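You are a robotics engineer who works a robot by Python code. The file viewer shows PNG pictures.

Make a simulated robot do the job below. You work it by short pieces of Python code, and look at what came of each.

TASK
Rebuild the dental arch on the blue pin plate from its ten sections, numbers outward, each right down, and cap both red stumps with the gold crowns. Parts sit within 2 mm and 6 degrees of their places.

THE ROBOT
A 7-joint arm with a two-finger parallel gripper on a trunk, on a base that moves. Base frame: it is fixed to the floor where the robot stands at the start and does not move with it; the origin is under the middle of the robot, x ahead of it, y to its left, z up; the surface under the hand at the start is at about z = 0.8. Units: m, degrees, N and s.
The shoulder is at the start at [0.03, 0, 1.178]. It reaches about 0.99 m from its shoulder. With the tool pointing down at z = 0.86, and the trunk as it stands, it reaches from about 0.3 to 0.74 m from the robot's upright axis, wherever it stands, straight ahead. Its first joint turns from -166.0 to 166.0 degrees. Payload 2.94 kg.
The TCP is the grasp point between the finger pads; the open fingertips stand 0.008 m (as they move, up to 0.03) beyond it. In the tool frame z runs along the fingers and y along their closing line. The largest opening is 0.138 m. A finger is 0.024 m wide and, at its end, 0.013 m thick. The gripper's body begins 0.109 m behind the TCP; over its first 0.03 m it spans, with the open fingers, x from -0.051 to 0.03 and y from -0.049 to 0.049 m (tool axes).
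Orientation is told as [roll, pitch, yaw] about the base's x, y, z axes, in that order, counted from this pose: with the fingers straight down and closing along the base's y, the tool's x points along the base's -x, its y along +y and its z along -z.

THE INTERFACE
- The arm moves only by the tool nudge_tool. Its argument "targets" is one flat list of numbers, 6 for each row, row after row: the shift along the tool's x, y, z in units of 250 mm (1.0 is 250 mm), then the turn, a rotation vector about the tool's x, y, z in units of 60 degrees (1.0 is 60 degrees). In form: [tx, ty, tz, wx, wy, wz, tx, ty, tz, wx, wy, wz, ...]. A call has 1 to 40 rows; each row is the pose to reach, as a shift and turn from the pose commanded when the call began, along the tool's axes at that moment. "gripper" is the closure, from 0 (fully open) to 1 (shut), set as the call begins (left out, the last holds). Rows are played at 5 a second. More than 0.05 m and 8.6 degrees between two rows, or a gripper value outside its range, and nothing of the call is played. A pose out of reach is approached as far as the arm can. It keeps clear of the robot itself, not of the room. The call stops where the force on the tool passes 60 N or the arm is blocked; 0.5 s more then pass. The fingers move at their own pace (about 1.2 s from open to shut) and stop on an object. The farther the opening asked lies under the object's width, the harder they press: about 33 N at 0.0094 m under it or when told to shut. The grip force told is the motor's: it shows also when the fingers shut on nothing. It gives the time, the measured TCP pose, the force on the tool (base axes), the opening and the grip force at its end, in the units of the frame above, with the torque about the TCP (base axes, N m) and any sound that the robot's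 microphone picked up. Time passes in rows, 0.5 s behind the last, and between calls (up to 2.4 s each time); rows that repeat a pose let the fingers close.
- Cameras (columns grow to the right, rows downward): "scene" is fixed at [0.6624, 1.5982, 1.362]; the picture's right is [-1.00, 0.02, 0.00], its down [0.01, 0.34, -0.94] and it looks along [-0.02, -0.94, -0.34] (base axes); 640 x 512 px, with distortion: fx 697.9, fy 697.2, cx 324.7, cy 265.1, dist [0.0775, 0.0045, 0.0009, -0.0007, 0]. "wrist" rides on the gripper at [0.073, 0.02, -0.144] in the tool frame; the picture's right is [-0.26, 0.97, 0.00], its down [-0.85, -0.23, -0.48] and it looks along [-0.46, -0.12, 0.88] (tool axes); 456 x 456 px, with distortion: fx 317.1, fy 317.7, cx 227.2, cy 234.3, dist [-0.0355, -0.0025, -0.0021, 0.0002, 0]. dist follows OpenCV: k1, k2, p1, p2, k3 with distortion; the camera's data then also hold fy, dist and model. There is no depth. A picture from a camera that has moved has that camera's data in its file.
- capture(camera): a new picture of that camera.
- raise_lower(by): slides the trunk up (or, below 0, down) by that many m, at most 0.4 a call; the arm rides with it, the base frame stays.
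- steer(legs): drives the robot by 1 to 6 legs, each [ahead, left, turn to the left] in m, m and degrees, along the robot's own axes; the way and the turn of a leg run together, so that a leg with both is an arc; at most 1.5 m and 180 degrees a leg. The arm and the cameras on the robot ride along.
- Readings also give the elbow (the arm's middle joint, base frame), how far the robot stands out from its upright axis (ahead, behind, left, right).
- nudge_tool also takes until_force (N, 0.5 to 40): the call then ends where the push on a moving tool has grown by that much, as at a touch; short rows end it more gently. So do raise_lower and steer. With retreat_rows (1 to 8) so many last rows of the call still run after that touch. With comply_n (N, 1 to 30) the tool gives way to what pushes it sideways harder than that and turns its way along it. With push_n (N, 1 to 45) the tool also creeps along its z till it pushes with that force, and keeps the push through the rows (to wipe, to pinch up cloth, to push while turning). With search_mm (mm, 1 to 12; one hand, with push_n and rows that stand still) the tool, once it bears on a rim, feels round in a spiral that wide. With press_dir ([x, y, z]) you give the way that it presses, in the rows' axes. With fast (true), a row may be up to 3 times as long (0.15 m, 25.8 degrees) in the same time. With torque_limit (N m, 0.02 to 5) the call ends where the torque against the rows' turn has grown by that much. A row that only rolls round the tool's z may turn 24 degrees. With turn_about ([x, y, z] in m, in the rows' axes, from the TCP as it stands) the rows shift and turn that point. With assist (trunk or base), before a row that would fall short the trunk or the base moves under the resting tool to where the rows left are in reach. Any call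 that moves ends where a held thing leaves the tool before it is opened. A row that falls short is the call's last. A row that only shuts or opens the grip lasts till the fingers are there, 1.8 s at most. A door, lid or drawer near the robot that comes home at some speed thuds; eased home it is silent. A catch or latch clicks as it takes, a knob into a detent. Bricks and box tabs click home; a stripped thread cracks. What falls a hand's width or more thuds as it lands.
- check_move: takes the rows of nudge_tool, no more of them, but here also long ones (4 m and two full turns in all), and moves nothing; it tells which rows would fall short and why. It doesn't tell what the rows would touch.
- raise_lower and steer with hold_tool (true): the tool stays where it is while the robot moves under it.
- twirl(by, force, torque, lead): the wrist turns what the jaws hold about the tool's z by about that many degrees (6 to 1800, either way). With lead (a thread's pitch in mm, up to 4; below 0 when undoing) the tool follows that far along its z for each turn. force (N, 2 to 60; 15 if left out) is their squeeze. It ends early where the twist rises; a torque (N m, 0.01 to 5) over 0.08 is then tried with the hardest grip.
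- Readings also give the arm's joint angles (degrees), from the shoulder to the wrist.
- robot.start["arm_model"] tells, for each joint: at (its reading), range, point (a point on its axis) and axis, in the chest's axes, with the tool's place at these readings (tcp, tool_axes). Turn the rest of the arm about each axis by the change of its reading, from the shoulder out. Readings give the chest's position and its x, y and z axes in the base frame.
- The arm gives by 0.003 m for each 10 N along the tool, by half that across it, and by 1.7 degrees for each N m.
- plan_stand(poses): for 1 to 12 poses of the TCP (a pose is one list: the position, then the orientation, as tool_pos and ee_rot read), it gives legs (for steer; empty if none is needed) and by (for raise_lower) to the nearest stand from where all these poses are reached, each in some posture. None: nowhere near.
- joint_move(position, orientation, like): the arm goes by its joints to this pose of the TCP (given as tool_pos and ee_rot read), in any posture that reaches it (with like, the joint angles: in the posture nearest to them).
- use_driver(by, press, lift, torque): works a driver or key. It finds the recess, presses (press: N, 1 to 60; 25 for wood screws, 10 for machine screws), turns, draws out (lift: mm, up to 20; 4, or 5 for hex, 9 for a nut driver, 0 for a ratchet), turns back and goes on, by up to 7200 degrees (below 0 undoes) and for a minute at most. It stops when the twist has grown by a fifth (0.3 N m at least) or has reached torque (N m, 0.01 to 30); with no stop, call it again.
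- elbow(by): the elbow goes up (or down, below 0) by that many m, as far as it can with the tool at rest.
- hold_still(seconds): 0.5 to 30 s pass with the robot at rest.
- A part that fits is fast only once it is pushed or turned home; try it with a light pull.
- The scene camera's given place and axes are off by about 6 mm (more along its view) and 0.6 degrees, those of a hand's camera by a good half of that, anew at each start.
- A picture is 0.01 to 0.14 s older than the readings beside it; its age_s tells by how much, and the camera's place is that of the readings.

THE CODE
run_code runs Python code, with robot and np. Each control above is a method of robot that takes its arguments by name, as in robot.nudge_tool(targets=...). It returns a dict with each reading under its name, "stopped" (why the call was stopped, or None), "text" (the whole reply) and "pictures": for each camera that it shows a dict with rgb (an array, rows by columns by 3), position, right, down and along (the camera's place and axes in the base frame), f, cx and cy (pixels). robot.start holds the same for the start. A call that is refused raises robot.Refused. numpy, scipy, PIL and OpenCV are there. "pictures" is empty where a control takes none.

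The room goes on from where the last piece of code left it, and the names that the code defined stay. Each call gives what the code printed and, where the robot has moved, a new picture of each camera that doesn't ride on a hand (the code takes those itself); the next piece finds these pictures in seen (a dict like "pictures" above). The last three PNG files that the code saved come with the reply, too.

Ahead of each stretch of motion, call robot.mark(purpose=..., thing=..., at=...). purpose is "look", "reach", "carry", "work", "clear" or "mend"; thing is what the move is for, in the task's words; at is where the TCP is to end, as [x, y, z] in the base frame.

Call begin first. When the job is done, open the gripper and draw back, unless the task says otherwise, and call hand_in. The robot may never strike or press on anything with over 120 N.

Request:
begin()

```text
The code runs in /workdir/runs/start0.
time_s: 0.0
tool_pos: [0.3775, -0.2116, 1.1008]
ee_rot: [-0.1, 0.0, 0.1]
force: [0.0, 1.0, -0.4]
wrist_torque: [-0.01, 0.01, -0.02]
gripper_width: 0.138
grasp_force: 0.0
joint angles: [23.6, 9.2, -8.5, 112.5, 1.6, 58.4, -32.8]
elbow: [0.109, -0.0399, 1.5278]
trunk travel left (down, up): [-0.398, 0.056]
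robot x, y, heading: [0.0014, 0.0009, 0.2]
stands out: [0.428, 0.283, 0.283, 0.305]
chest position: [-0.0003, -0.0003, 1.1778]
chest axes: [[1.0, 0.0, 0.0], [0.0, 1.0, 0.0], [0.0, 0.0, 1.0]]
at 0 s; pictures: scene
```

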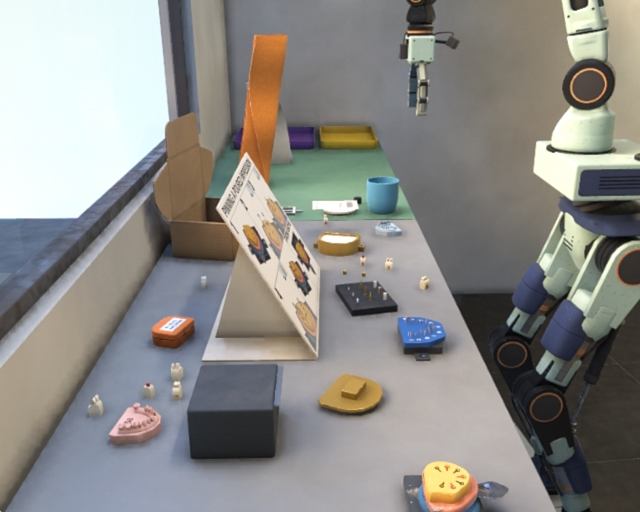

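```python
from PIL import Image
import cv2, json
print(robot.start.keys())
print(robot.start['text'])
print(robot.start['arm_model'])
s=robot.capture(camera='scene'); w=robot.capture(camera='wrist')
ps=s['pictures']['scene']; pw=w['pictures']['wrist']
for p in (ps,pw): print({k:v for k,v in p.items() if k!='rgb'})
Image.fromarray(ps['rgb']).resize((1920,1536),Image.LANCZOS).save('s.png')
Image.fromarray(pw['rgb']).resize((912,912),Image.LANCZOS).save('w.png')
```

```text
dict_keys(['stopped', 'text', 'time_s', 'tool_pos', 'ee_rot', 'force', 'wrist_torque', 'gripper_width', 'grasp_force', 'joint angles', 'elbow', 'trunk travel left (down, up)', 'robot x, y, heading', 'stands out', 'chest position', 'chest axes', 'pictures', 'arm_model'])
time_s: 0.0
tool_pos: [0.3775, -0.2116, 1.1008]
ee_rot: [-0.1, 0.0, 0.1]
force: [0.0, 1.0, -0.4]
wrist_torque: [-0.01, 0.01, -0.02]
gripper_width: 0.138
grasp_force: 0.0
joint angles: [23.6, 9.2, -8.5, 112.5, 1.6, 58.4, -32.8]
elbow: [0.109, -0.0399, 1.5278]
trunk travel left (down, up): [-0.398, 0.056]
robot x, y, heading: [0.0014, 0.0009, 0.2]
stands out: [0.428, 0.283, 0.283, 0.305]
chest position: [-0.0003, -0.0003, 1.1778]
chest axes: [[1.0, 0.0, 0.0], [0.0, 1.0, 0.0], [0.0, 0.0, 1.0]]
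{'at': [23.58, 9.17, -8.52, 112.52, 1.59, 58.42, -32.83], 'range': [[-164.0, 164.0], [-84.0, 118.0], [-147.0, 147.0], [2.0, 147.0], [-164.0, 164.0], [-115.0, 115.0], [-172.0, 172.0]], 'point': [[0.03, 0.0, -0.14], [0.03, 0.0, 0.0], [0.0458, -0.0069, 0.1066], [0.1111, -0.041, 0.35], [0.2069, -0.1016, 0.3205], [0.3772, -0.2115, 0.1958], [0.3772, -0.2115, 0.1258]], 'axis': [[0.0, 0.0, -1.0], [0.4001, 0.9165, 0.0], [0.146, -0.0637, 0.9872], [0.5298, 0.8478, -0.0236], [0.7158, -0.4619, -0.5237], [0.5422, 0.8403, 0.0], [-0.0001, 0.0001, -1.0]], 'slides': [False, False, False, False, False, False, False], 'tcp': [0.3772, -0.2115, -0.0762], 'tool_axes': [[-1.0, 0.0001, 0.0001], [0.0001, 1.0, 0.0001], [-0.0001, 0.0001, -1.0]]}
{'position': array([0.6624, 1.5982, 1.362 ]), 'right': array([-0.9997,  0.0249,  0.    ]), 'down': array([ 0.0084,  0.3363, -0.9417]), 'along': array([-0.0234, -0.9414, -0.3364]), 'f': 697.9, 'cx': 324.7, 'cy': 265.1, 'fy': 697.2, 'dist': array([ 0.0775,  0.0045,  0.0009, -0.0007,  0.    ]), 'model': 'radial', 'age_s': 0.026}
{'position': array([ 0.3049, -0.1911,  1.2452]), 'right': array([ 2.606e-01,  9.655e-01, -2.000e-04]), 'down': array([ 0.8495, -0.2292,  0.4752]), 'along': array([ 0.4588, -0.124 , -0.8798]), 'f': 317.1, 'cx': 227.2, 'cy': 234.3, 'fy': 317.7, 'dist': array([-0.0355, -0.0025, -0.0021,  0.0002,  0.    ]), 'model': 'radial', 'age_s': 0.043}
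at 0 s; pictures: s.png, w.png
```

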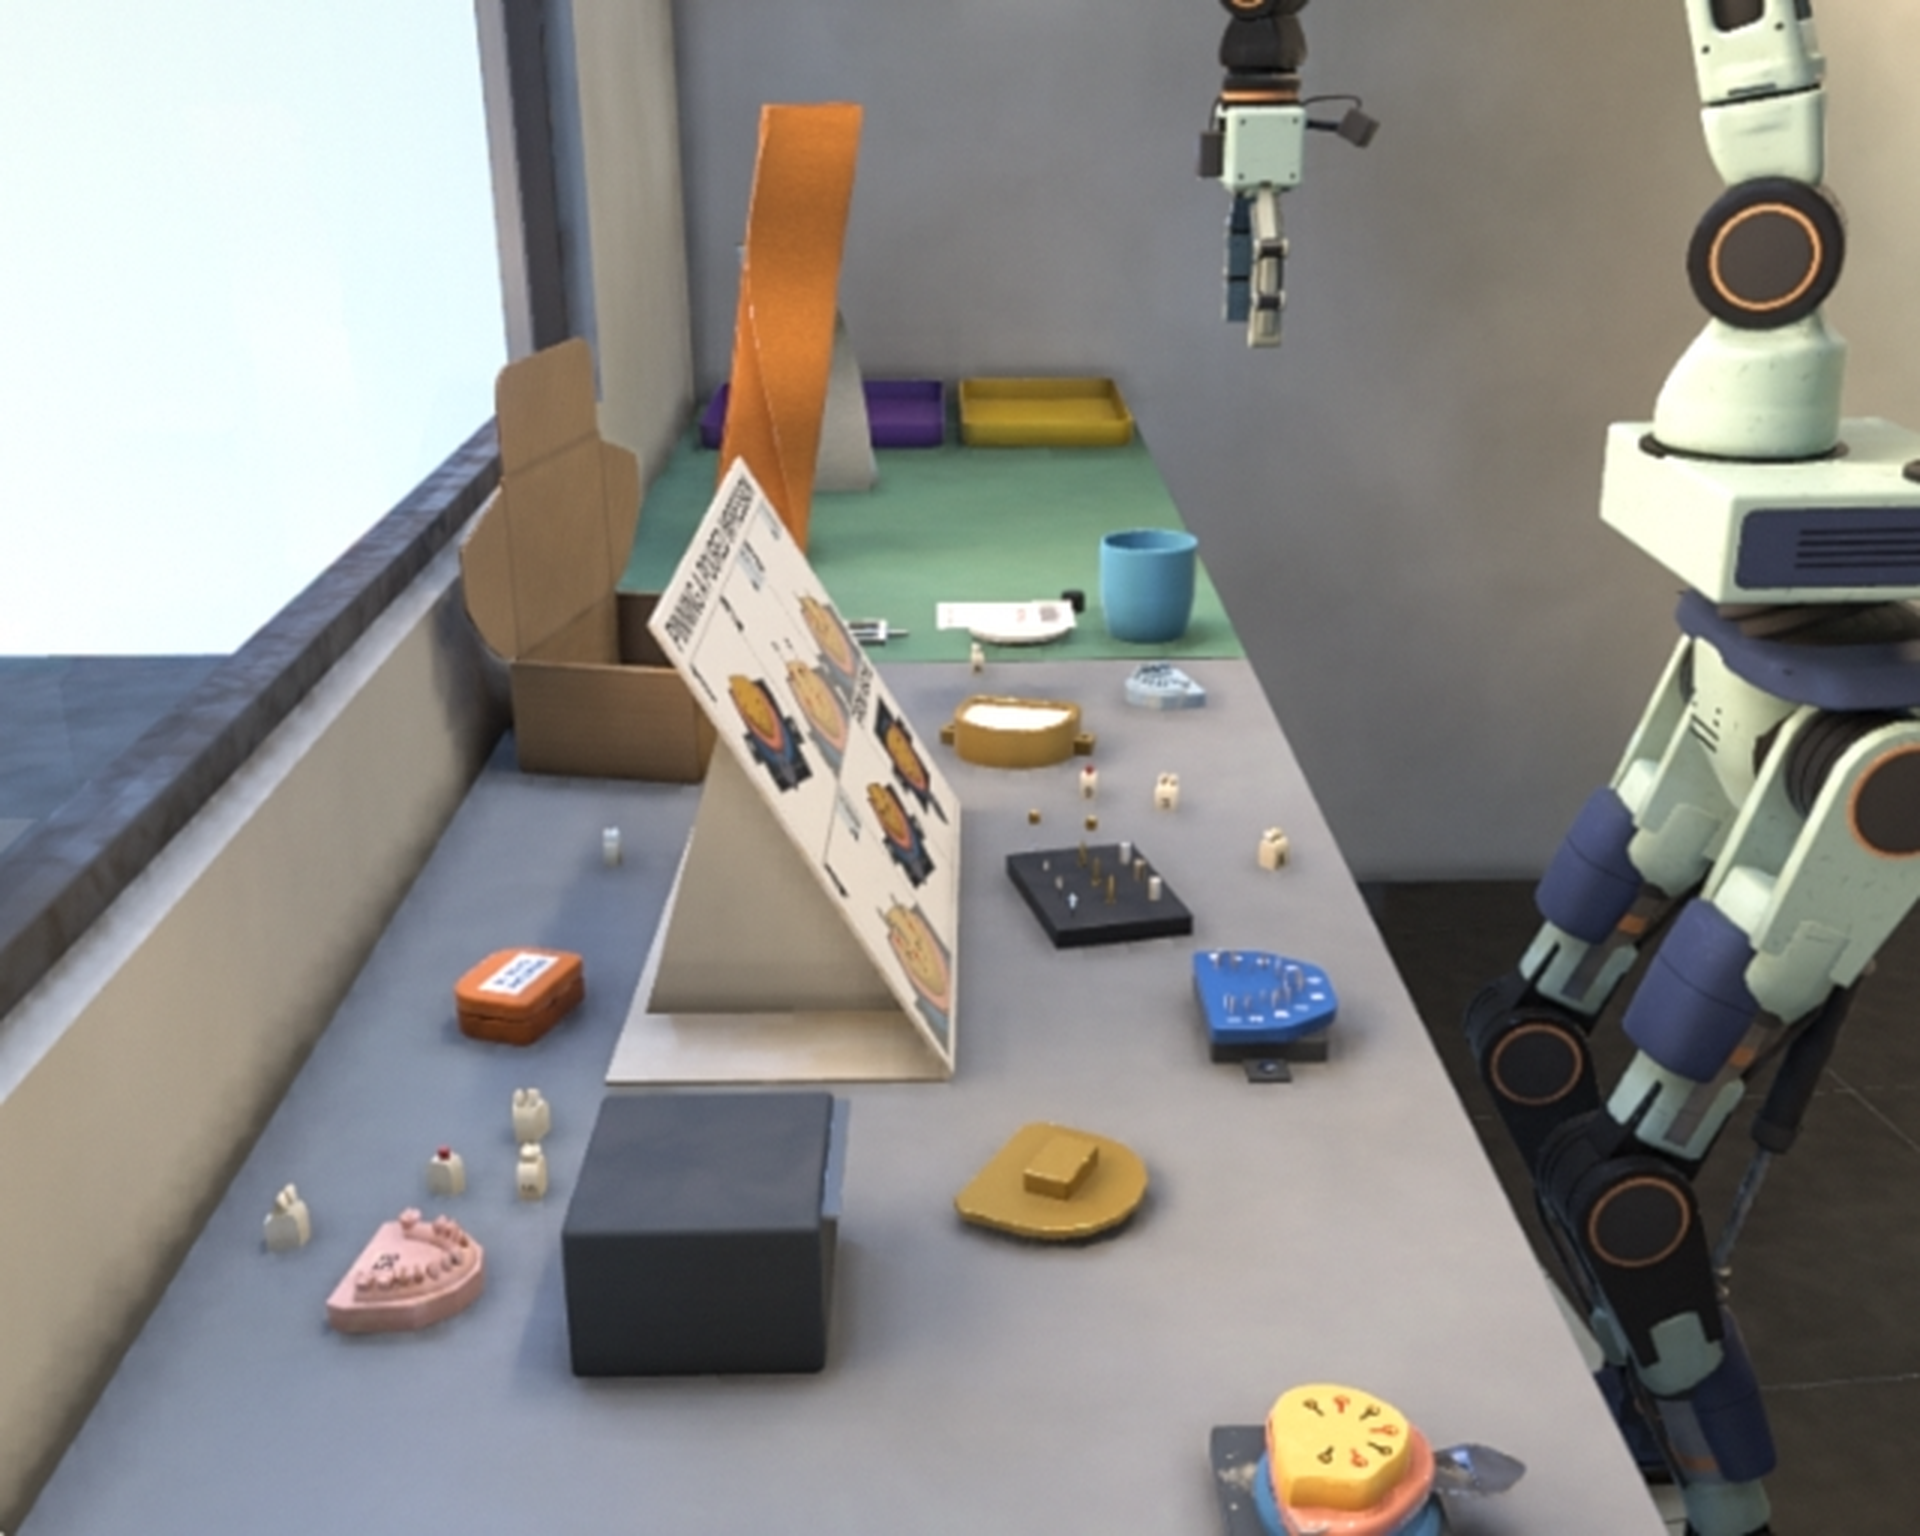

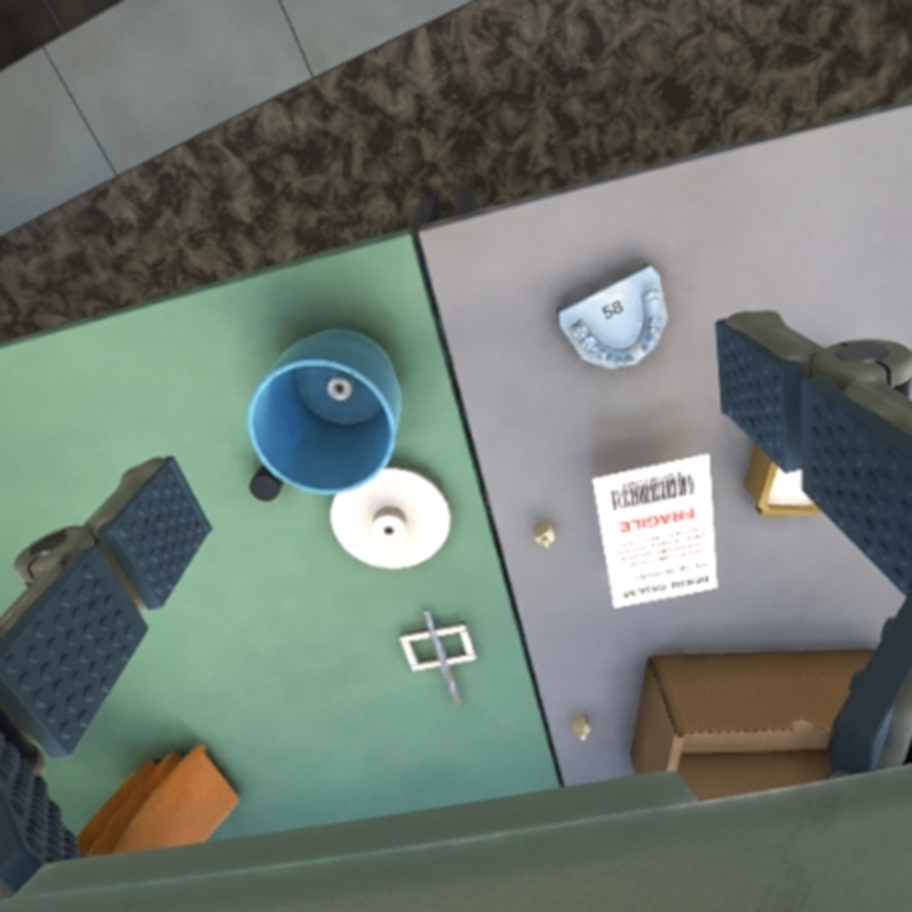

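```python
from scipy.spatial.transform import Rotation as Rot
np.set_printoptions(precision=4,suppress=True,linewidth=150)
def K(p): return np.array([[p['f'],0,p['cx']],[0,p['fy'],p['cy']],[0,0,1]])
def Rc(p):
    M=np.array([p['right'],p['down'],p['along']]).T
    u,_,vt=np.linalg.svd(M); return u@vt
def ray(p,uv):
    n=cv2.undistortPoints(np.array(uv,float).reshape(-1,1,2),K(p),np.array(p['dist'])).reshape(-1,2)
    d=np.c_[n,np.ones(len(n))]@Rc(p).T
    return d/np.linalg.norm(d,axis=1)[:,None]
def onz(p,uv,z):
    d=ray(p,uv); o=np.array(p['position'])
    return o+d*((z-o[2])/d[:,2])[:,None]
def proj(p,X):
    X=np.array(X,float).reshape(-1,3)
    Y=(X-p['position'])@Rc(p)
    uv,_=cv2.projectPoints(Y,np.zeros(3),np.zeros(3),K(p),np.array(p['dist']))
    return uv.reshape(-1,2)
def tri(obs):
    A=np.zeros((3,3));b=np.zeros(3)
    for p,uv in obs:
        d=ray(p,uv)[0]; M=np.eye(3)-np.outer(d,d); A+=M; b+=M@p['position']
    X=np.linalg.solve(A,b)
    return X,[ (proj(p,X)[0]-uv).round(1) for p,uv in obs]
def sc(uv,k): return (np.array(uv,float)+0.5)/k-0.5
def crop(p,x0,y0,x1,y1,k,name):
    im=Image.fromarray(p['rgb']).crop((x0,y0,x1,y1)).resize(((x1-x0)*k,(y1-y0)*k),Image.BICUBIC); im.save(name); return im
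print(tri([(ps,sc((977,660),3)),(pw,sc((544,533),2))]))
print('label',tri([(ps,sc((1005,615),3)),(pw,sc((657,532),2))]))
print('corner',tri([(ps,sc((1246,660),3)),(pw,sc((418,232),2))]))
for n,uv in dict(a=(977,670),b=(1088,795),c=(1167,807),d=(1273,866),e=(611,862),f=(530,1138),g=(531,1195),h=(446,1190),i=(288,1245),c1=(1035,821),c2=(1091,827),plate=(1268,1050),easel1=(607,1082),easel2=(952,1078),easel3=(958,805),box1=(573,1375),box2=(826,1370),card1=(520,770),card2=(700,780),edge1=(1246,660),edge2=(1660,1530),far1=(505,730),far2=(30,1530)).items():
    print(n,onz(ps,sc(uv,3),0.8)[0])
print(onz(pw,sc([(544,533),(581,727),(418,232),(900,106),(650,657)],2),0.8))
crop(ps,320,230,460,370,8,'a.png'); crop(ps,70,340,210,460,8,'b.png');crop(ps,200,140,330,370,6,'c.png')
```

```text
(array([ 0.6046, -0.1992,  0.8401]), [array([4.2, 3.1]), array([0.4, 9. ])])
label (array([ 0.5824, -0.125 ,  0.9005]), [array([4.6, 3.4]), array([ 0.7, 10.9])])
corner (array([ 0.3621, -0.2294,  0.8367]), [array([3.2, 0.6]), array([0.6, 7.5])])
a [ 0.6125 -0.3352  0.8   ]
b [0.533  0.0246 0.8   ]
c [0.473  0.0542 0.8   ]
d [0.4099 0.1819 0.8   ]
e [0.8931 0.1617 0.8   ]
f [0.8796 0.5735 0.8   ]
g [0.8685 0.6339 0.8   ]
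h [0.9133 0.6271 0.8   ]
i [0.9794 0.677  0.8   ]
c1 [0.5784 0.0834 0.8   ]
c2 [0.5362 0.0977 0.8   ]
plate [0.4603 0.4784 0.8   ]
easel1 [0.8472 0.5091 0.8   ]
easel2 [0.6487 0.5101 0.8   ]
easel3 [0.6373 0.0455 0.8   ]
box1 [0.8222 0.7908 0.8   ]
box2 [0.7093 0.791  0.8   ]
card1 [ 0.9964 -0.0485  0.8   ]
card2 [ 0.8463 -0.0197  0.8   ]
edge1 [ 0.3495 -0.3631  0.8   ]
edge2 [0.3715 0.9029 0.8   ]
far1 [ 1.0286 -0.1569  0.8   ]
far2 [1.0203 0.8832 0.8   ]
[[ 0.6158 -0.1971  0.8   ]
 [ 0.8634 -0.2069  0.8   ]
 [ 0.3578 -0.2309  0.8   ]
 [ 0.3619  0.0812  0.8   ]
 [ 0.7833 -0.1266  0.8   ]]
at 0 s; pictures: a.png, b.png, c.png
```

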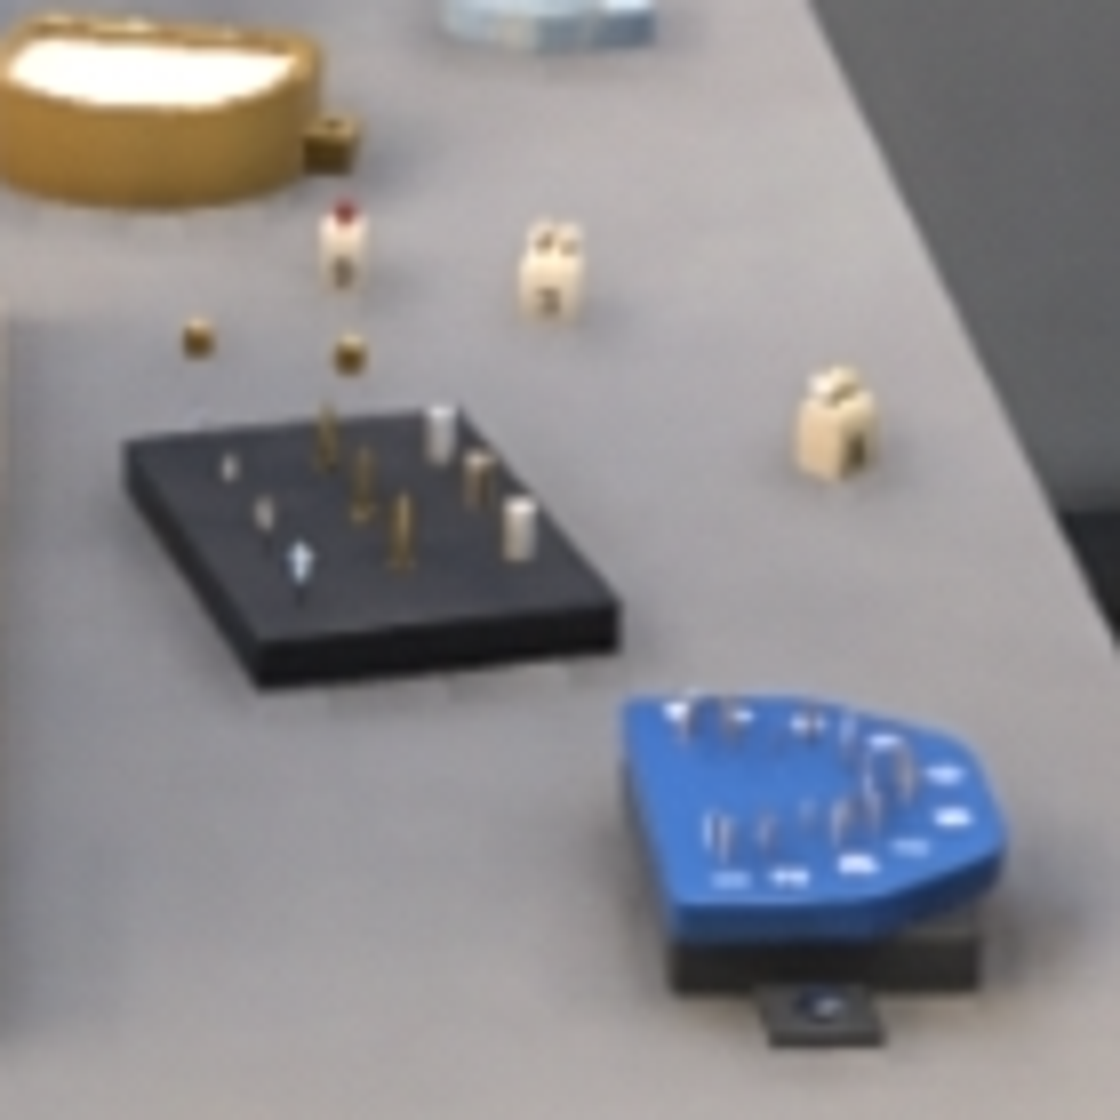

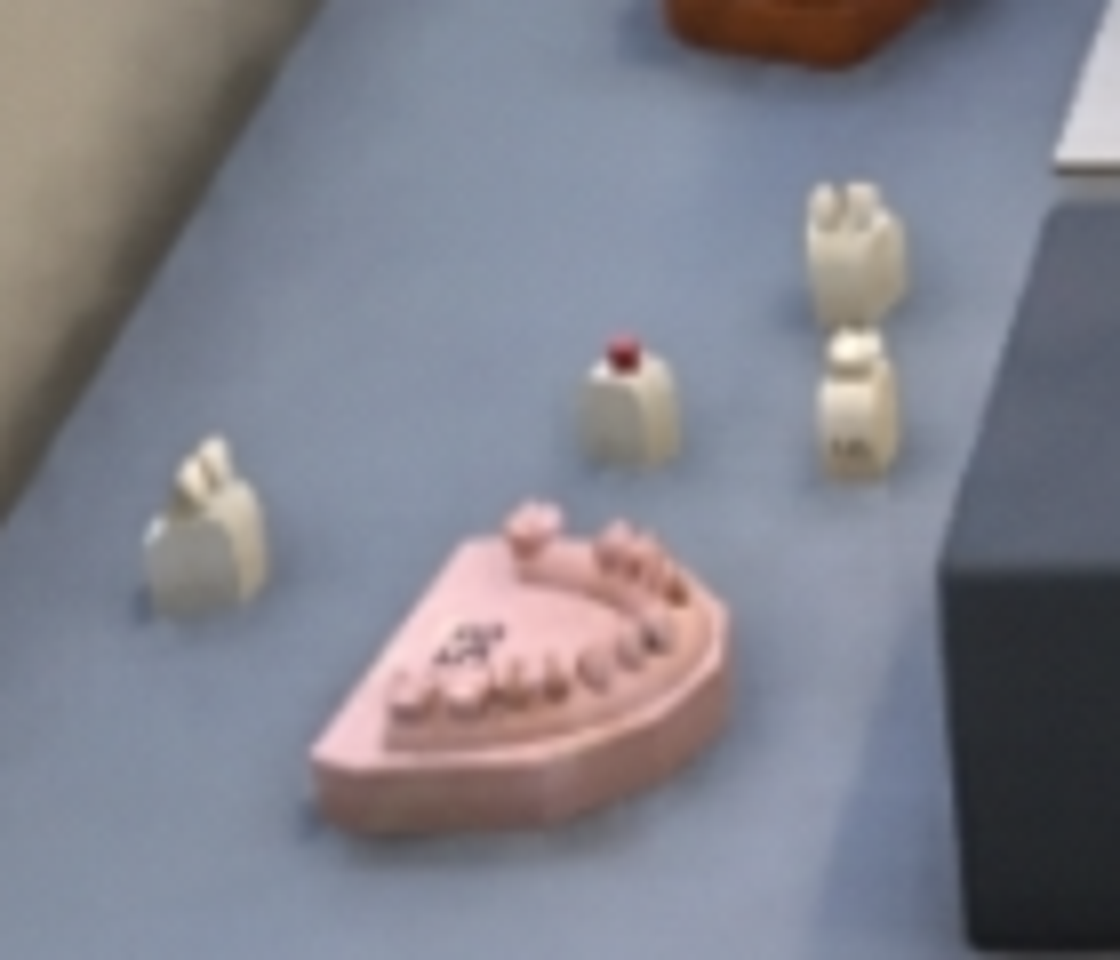

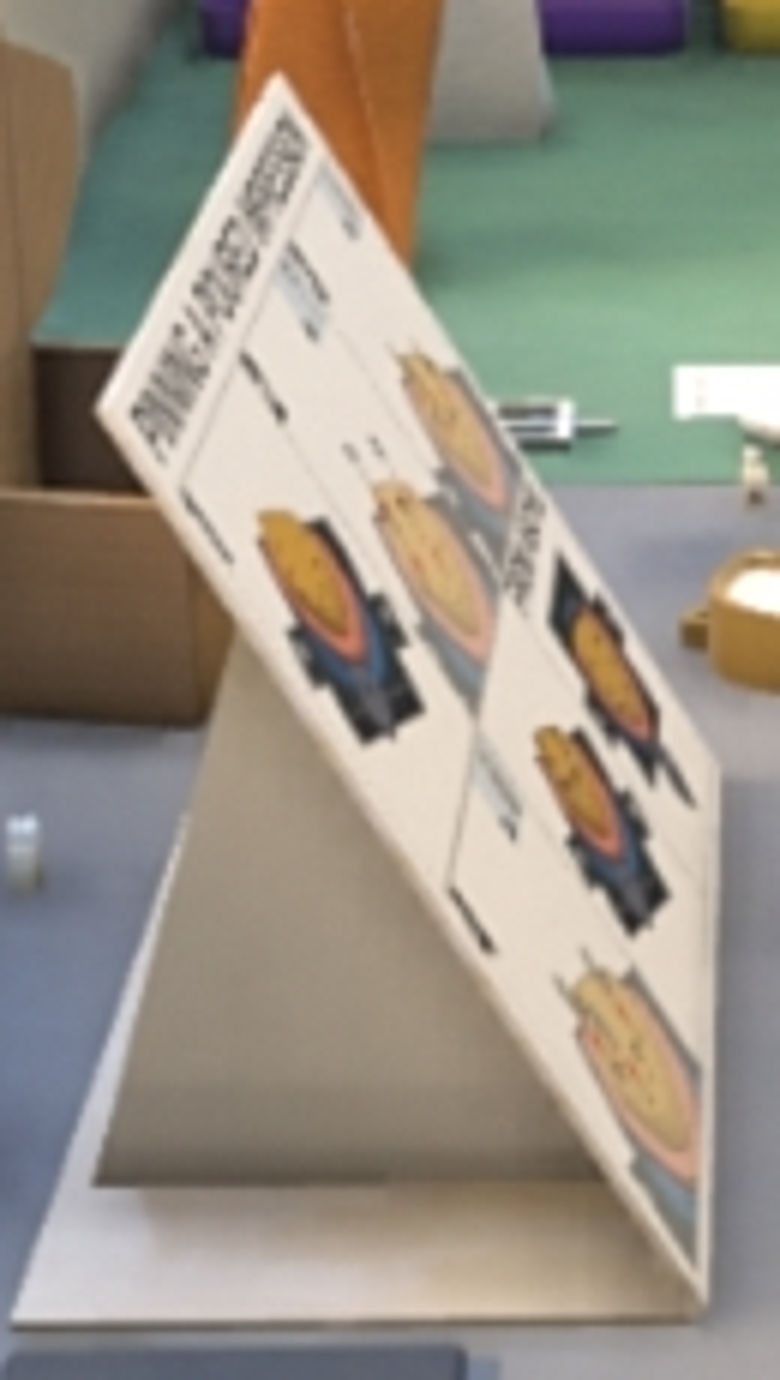

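```python
import pickle
R0=np.diag([-1.,1,-1])
def Rtool(rpy): return Rot.from_euler('xyz',rpy,degrees=True).as_matrix()@R0
def rpy_of(R): return Rot.from_matrix(R@R0.T).as_euler('xyz',degrees=True)
ST={'r':robot.start}
PICS=[]
def cur():
    r=ST['r']; return np.array(r['tool_pos'],float),Rtool(r['ee_rot'])
def brief(r):
    print({k:r.get(k) for k in ['stopped','time_s','tool_pos','ee_rot','force','wrist_torque','gripper_width','grasp_force','joint angles']})
    extra=[l for l in r['text'].split('\n') if l.split(':')[0] not in ('time_s','tool_pos','ee_rot','force','wrist_torque','gripper_width','grasp_force','joint angles','elbow','trunk travel left (down, up)','robot x, y, heading','stands out','chest position','chest axes')]
    if extra: print(extra)
def snap(name=None,k=2):
    r=robot.capture(camera='wrist'); p=r['pictures']['wrist']
    src=r if 'tool_pos' in r else ST['r']
    p['tp']=np.array(src['tool_pos'],float); p['tR']=Rtool(src['ee_rot']); p['w']=src['gripper_width']; p['id']=len(PICS)
    PICS.append(p)
    if name: Image.fromarray(p['rgb']).resize((456*k,456*k),Image.BICUBIC).save(name)
    print('pic',p['id']); return p
def path_rows(wps,p0=None,Ra=None,vmax=0.042,wmax=7.5,ease=True):
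    # wps: list of (pos,R); smooth path through them, corners rounded
    if p0 is None: p0,Ra=cur()
    P=[np.array(p0,float)]+[np.array(w[0],float) for w in wps]; Rs=[Ra]+[w[1] for w in wps]
    L=[max(np.linalg.norm(P[i+1]-P[i])/vmax,np.degrees(Rot.from_matrix(Rs[i].T@Rs[i+1]).magnitude())/wmax,1e-3) for i in range(len(wps))]
    S=np.r_[0,np.cumsum(L)]; T=S[-1]
    n=int(np.ceil(T+(1.5 if ease else 0)))
    v=np.ones(n)
    if ease and n>=4: v[0]=v[-1]=0.45; v[1]=v[-2]=0.8
    s=np.cumsum(v)/v.sum()*T
    out=[]
    for x in s:
        i=min(np.searchsorted(S,x-1e-9)-1,len(wps)-1); i=max(i,0); t=(x-S[i])/L[i]
        p=P[i]+(P[i+1]-P[i])*t
        R=Rs[i]@Rot.from_rotvec(Rot.from_matrix(Rs[i].T@Rs[i+1]).as_rotvec()*t).as_matrix()
        out.append((p,R))
    rows=[]; prev=np.zeros(3)
    for p,R in out:
        rv=Rot.from_matrix(Ra.T@R).as_rotvec()
        a=np.linalg.norm(rv)
        if a>1e-6:
            alt=rv/a*(a-2*np.pi)
            if np.linalg.norm(alt-prev)<np.linalg.norm(rv-prev): rv=alt
        prev=rv
        rows.append(list(Ra.T@(p-p0)/0.25)+list(np.degrees(rv)/60))
    return rows
def flat(rows): return [float(x) for r in rows for x in r]
def go(wps,vmax=0.042,wmax=7.5,quiet=False,**kw):
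    rows=path_rows(wps,vmax=vmax,wmax=wmax)
    assert len(rows)<=40,len(rows)
    r=robot.nudge_tool(targets=flat(rows),**kw); ST['r']=r
    if not quiet: brief(r)
    return r
def chk(wps):
    rows=path_rows(wps); print(len(rows),'rows'); r=robot.check_move(targets=flat(rows[:40])); print(r['text']); return r
def Y(yaw): return Rtool([0,0,yaw])
snap()
print(robot.plan_stand(poses=[[0.97,0.69,0.85,0,0,0]])['text'])
print(robot.plan_stand(poses=[[0.89,0.2,0.85,0,0,0]])['text'])
print(robot.plan_stand(poses=[[0.86,-0.2,0.85,0,0,0]])['text'])
chk([([0.40,0.12,1.0],Y(0)),([0.44,0.42,0.92],Y(0))])
robot.mark(purpose='look',thing='sections and blue pin plate',at=[0.40,0.14,0.98])
go([([0.40,0.14,0.98],Y(0))])
p=snap('w.png')
```

```text
pic 0
legs: None
by: None
legs: [[0.225, 0.15, 0.0]]
by: 0.0
legs: [[0.225, 0.075, 0.0]]
by: 0.0
18 rows
every row is in reach
{'stopped': None, 'time_s': 2.9, 'tool_pos': [0.3999, 0.1417, 0.98], 'ee_rot': [-0.2, 0.0, 0.1], 'force': [-0.2, 0.8, 0.5], 'wrist_torque': [0.0, 0.01, 0.01], 'gripper_width': 0.138, 'grasp_force': 0.0, 'joint angles': [-13.1, 19.6, 8.9, 122.2, -4.8, 38.6, 25.2]}
["joints allow a turn about the tool's z of: [210.0, -250.0]"]
pic 1
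at 3 s; pictures: scene, w.png
```

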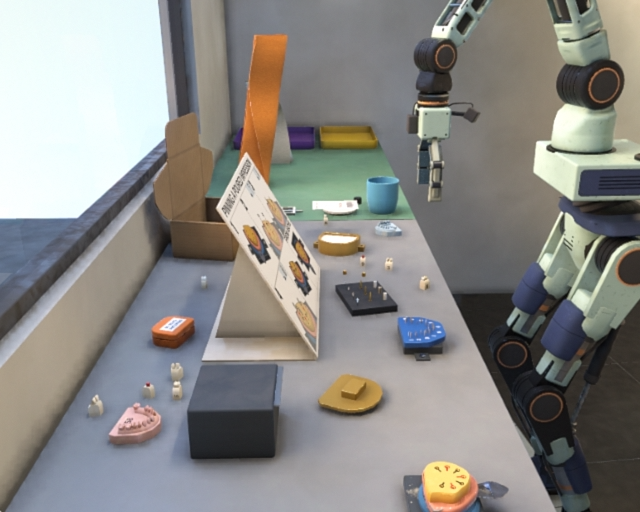

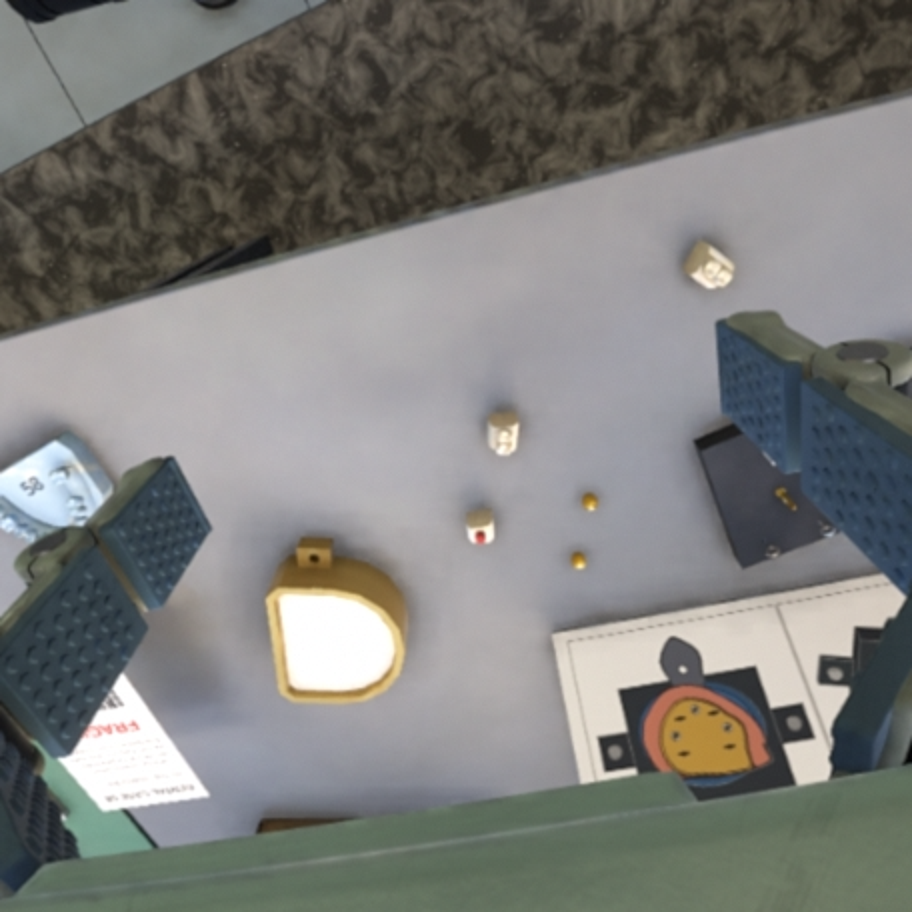

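```python
p0,p1=PICS[0],PICS[1]
print('58',tri([(p0,sc((612,310),2)),(p1,sc((32,486),2))]))
print('label',tri([(p0,sc((717,587),2)),(p1,sc((209,795),2))]))
print('leg',onz(p1,sc([(270,238),(160,285)],2),0.0),onz(p0,sc([(430,200),(465,190)],2),0))
for n,a,b in [('b',(481,538),(1089,769)),('c1',(579,561),(1035,817)),('c2',(590,502),(1091,822)),('d',(714,271),(1273,833))]:
    print(n,tri([(p1,sc(a,2)),(ps,sc(b,3))]))
print(onz(ps,sc([(1265,990)],3),0.85))
```

```text
58 (array([ 0.4354, -0.1176,  0.8215]), [array([-0.2, -0.8]), array([0.4, 0.9])])
label (array([ 0.6379, -0.0833,  0.8823]), [array([-0.1, -0.2]), array([0.1, 0.3])])
leg [[ 0.4036 -0.1879  0.    ]
 [ 0.4242 -0.4072  0.    ]] [[ 0.4054 -0.2655  0.    ]
 [ 0.4057 -0.1997  0.    ]]
b (array([0.5308, 0.1191, 0.8466]), [array([-0.5, 11. ]), array([4.2, 3.2])])
c1 (array([0.5745, 0.1691, 0.8273]), [array([-0.3,  9.4]), array([3.9, 3.2])])
c2 (array([0.5342, 0.182 , 0.8288]), [array([-0.3,  9.8]), array([4.2, 2.8])])
d (array([0.4156, 0.2518, 0.8499]), [array([-0.9,  9.6]), array([3.8, 1. ])])
[[0.468  0.5015 0.85  ]]
at 3 s; pictures: none, as the robot has not moved
```

```python
robot.mark(purpose='look',thing='blue pin plate',at=[0.455,0.495,0.875])
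go([([0.44,0.42,0.915],Y(0)),([0.455,0.495,0.875],Y(0))])
p=snap('w.png')
crop(p,130,110,350,330,5,'a.png')
```

```text
{'stopped': None, 'time_s': 5.8, 'tool_pos': [0.4574, 0.4932, 0.8771], 'ee_rot': [0.2, 0.0, 0.0], 'force': [-0.1, 0.5, 0.4], 'wrist_torque': [0.08, 0.03, -0.01], 'gripper_width': 0.138, 'grasp_force': 0.0, 'joint angles': [-45.3, 63.7, 7.8, 58.9, -8.0, 57.7, 53.1]}
["joints allow a turn about the tool's z of: [140.0, -250.0]"]
pic 2
at 6 s; pictures: scene, w.png, a.png
```

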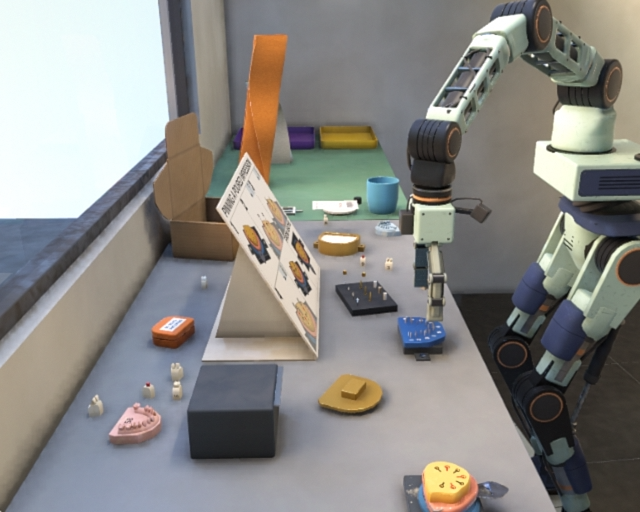

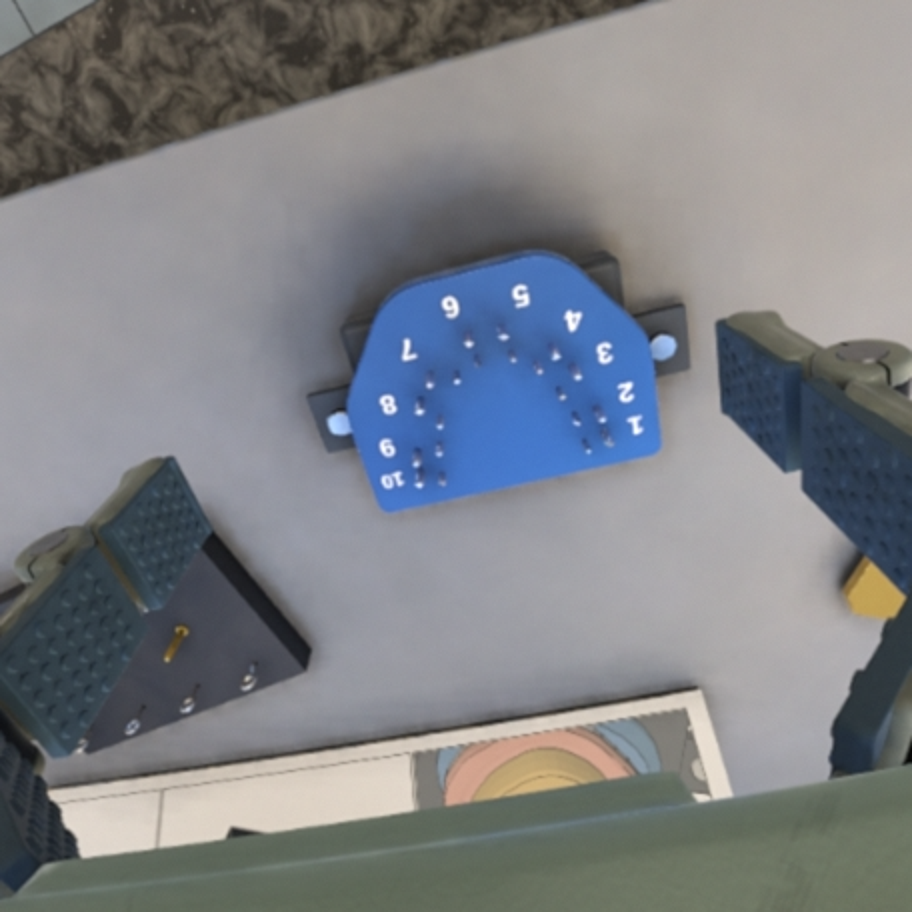

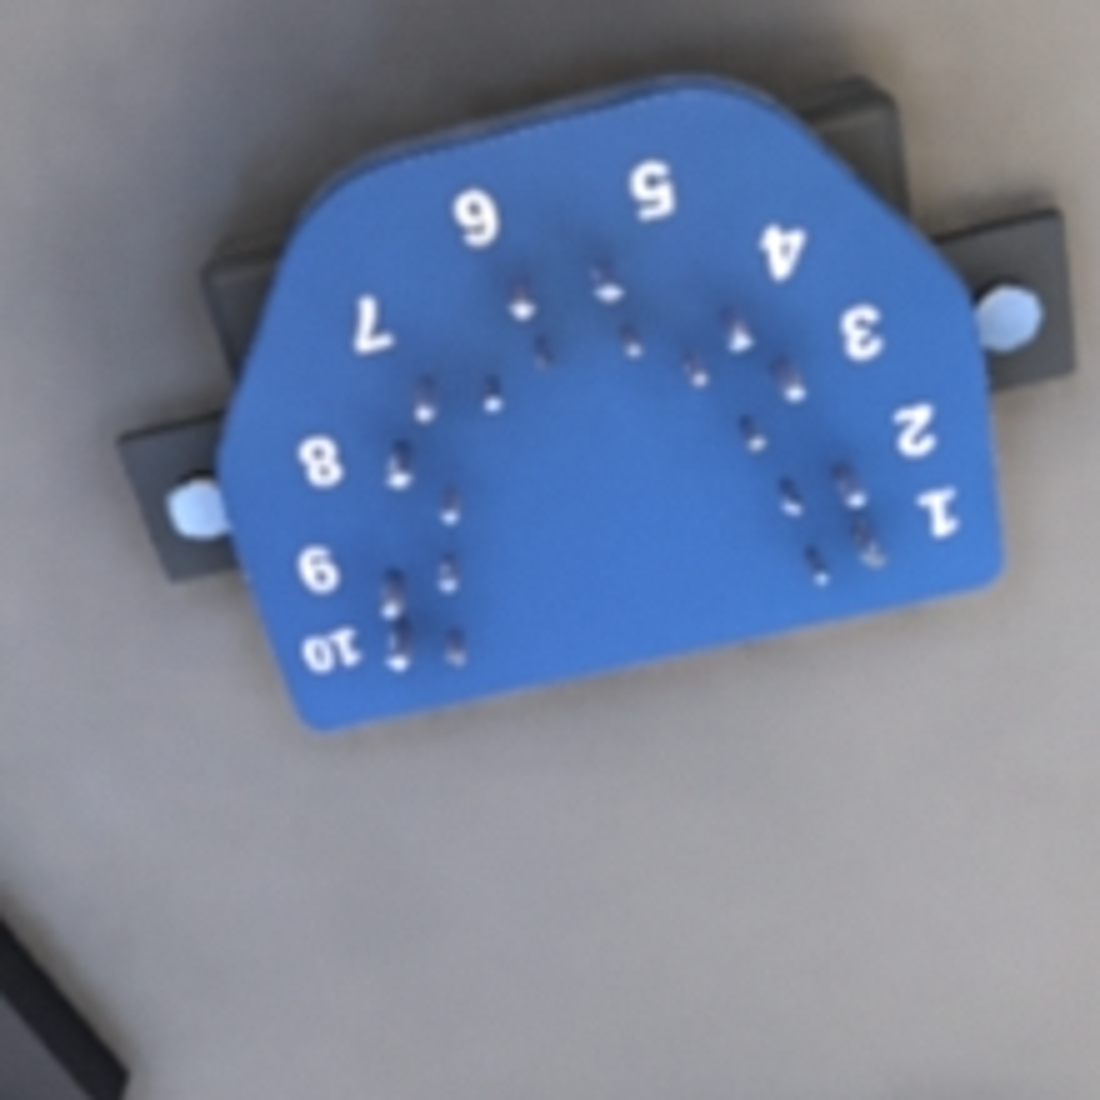

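```python
def rect(p,cx,cy,z,half=0.06,res=0.0001,grid=True):
    # top view: up=+x, right=-y
    n=int(2*half/res); a=(np.arange(n)-n/2+0.5)*res
    X,Yy=np.meshgrid(cx-a,cy-a,indexing='ij')
    uv=proj(p,np.c_[X.ravel(),Yy.ravel(),np.full(X.size,z)]).reshape(n,n,2).astype(np.float32)
    im=cv2.remap(p['rgb'],uv[...,0],uv[...,1],cv2.INTER_CUBIC)
    if grid:
        for x in np.arange(np.ceil((cx-half)*100),(cx+half)*100):
            r=int((cx-x/100)/res+n/2); cv2.putText(im,'%d'%(x*10),(0,r),0,0.5,(255,255,0),1)
            for y in np.arange(np.ceil((cy-half)*100),(cy+half)*100):
                c=int((cy-y/100)/res+n/2); cv2.drawMarker(im,(c,r),(255,255,0),0,7,1); cv2.putText(im,'%d'%(y*10),(c-15,15),0,0.5,(255,255,0),1)
    return im
def proj(p,X):
    X=np.array(X,float).reshape(-1,3)
    Yc=(X-p['position'])@Rc(p)
    return pcam(p,Yc)
def pcam(p,Yc):
    x=Yc[:,0]/Yc[:,2]; y=Yc[:,1]/Yc[:,2]; k1,k2,q1,q2,k3=p['dist']; r2=x*x+y*y; f=1+k1*r2+k2*r2*r2
    return np.c_[(x*f+2*q1*x*y+q2*(r2+2*x*x))*p['f']+p['cx'],(y*f+q1*(r2+2*y*y)+2*q2*x*y)*p['fy']+p['cy']]
p2=PICS[2]
Image.fromarray(rect(p2,0.468,0.505,0.824)).save('a.png')
crop(p1,220,190,310,295,10,'b.png'); crop(p1,330,110,380,160,14,'c.png')
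print(tri([(p1,sc((794,508),2)),(p2,sc((168,660),2))]))
print(onz(p1,sc([(0,338),(912,93),(553,633),(880,574)],2),0.8),onz(p2,sc([(0,197),(655,2),(60,790),(702,688)],2),0.8))
```

```text
(array([0.5794, 0.31  , 0.7904]), [array([-1.2, -3.6]), array([0.7, 4.6])])
[[ 0.3564 -0.1017  0.8   ]
 [ 0.3649  0.3652  0.8   ]
 [ 0.6378  0.1452  0.8   ]
 [ 0.6461  0.3625  0.8   ]] [[0.3631 0.3633 0.8   ]
 [0.3681 0.5786 0.8   ]
 [0.642  0.2105 0.8   ]
 [0.6534 0.5682 0.8   ]]
at 6 s; pictures: a.png, b.png, c.png
```

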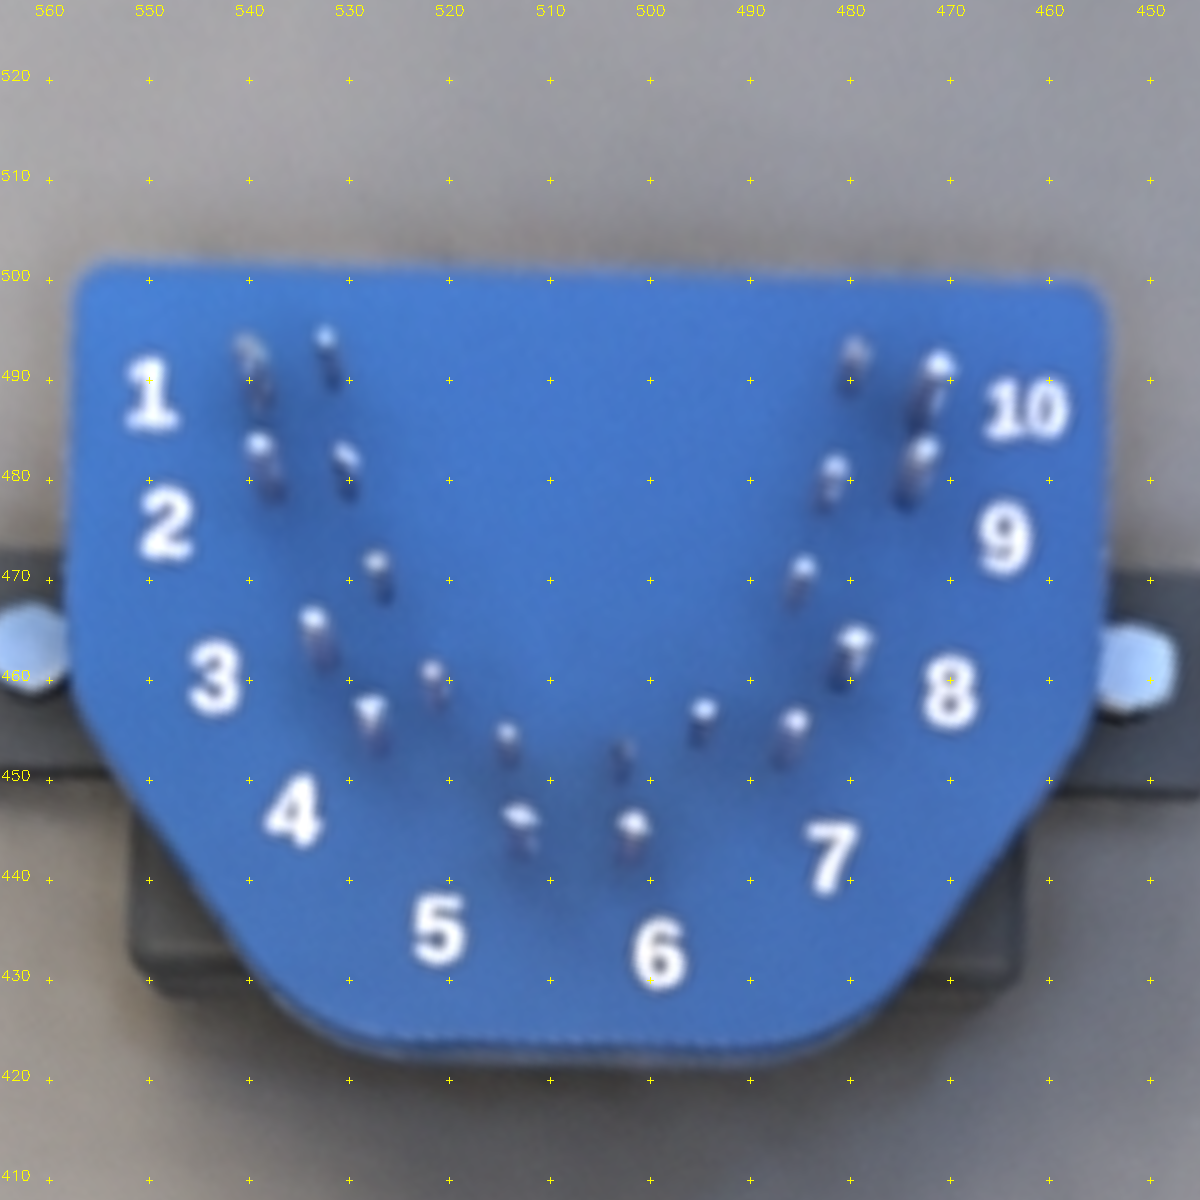

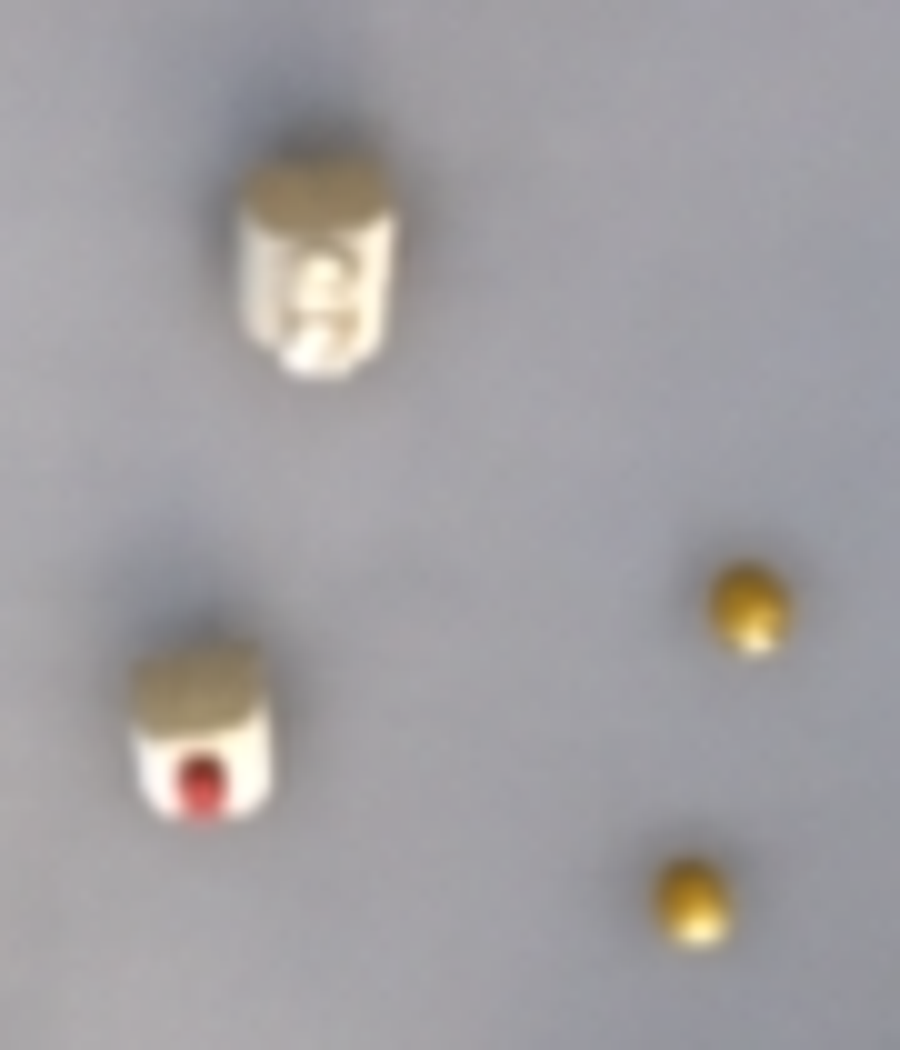

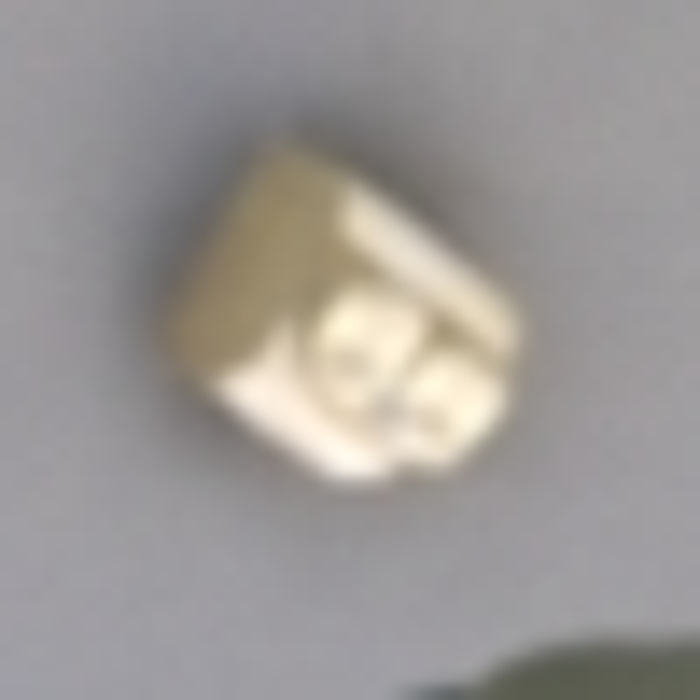

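```python
def gcrop(p,x0,y0,x1,y1,k,step=10,pts=None,lines=None,gain=1.0,gamma=1.0):
    im=np.array(Image.fromarray(p['rgb']).crop((x0,y0,x1,y1)).resize(((x1-x0)*k,(y1-y0)*k),Image.BICUBIC))
    if gain!=1 or gamma!=1: im=np.clip(255*(im/255.)**gamma*gain,0,255).astype(np.uint8)
    if step:
        for x in range(-(-x0//step)*step,x1,step):
            c=int((x-x0+0.5)*k); cv2.putText(im,str(x),(c-14,12),0,0.45,(0,255,0),1)
            for y in range(-(-y0//step)*step,y1,step):
                r=int((y-y0+0.5)*k); cv2.drawMarker(im,(c,r),(0,255,0),0,5,1); cv2.putText(im,str(y),(0,r+4),0,0.45,(0,255,0),1)
    f=lambda q:(np.array(q,float)-[x0,y0]+0.5)*k-0.5
    if pts is not None:
        for q in np.array(pts).reshape(-1,2): cv2.drawMarker(im,tuple(int(round(v)) for v in f(q)),(255,0,0),1,7,1)
    if lines is not None:
        for l in lines: cv2.polylines(im,[np.round(f(l)*16).astype(np.int32)],False,(255,0,0),1,cv2.LINE_AA,4)
    return im
def sv(im,n): Image.fromarray(im).save(n)
sv(gcrop(p1,30,215,120,315,10,gamma=0.7),'a.png'); sv(gcrop(p2,345,145,435,245,10,gamma=0.7),'b.png')
ps2=seen['scene']
# average the static parts of several scene pictures
acc=np.mean([robot.capture(camera='scene')['pictures']['scene']['rgb'].astype(float) for i in range(6)],0)
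print(np.abs(acc-ps2['rgb']).mean())
psa=dict(ps2); psa['rgb']=acc.round().astype(np.uint8)
sv(gcrop(psa,335,245,455,365,10),'c.png')
```

```text
0.661095513237847
at 6 s; pictures: a.png, b.png, c.png
```

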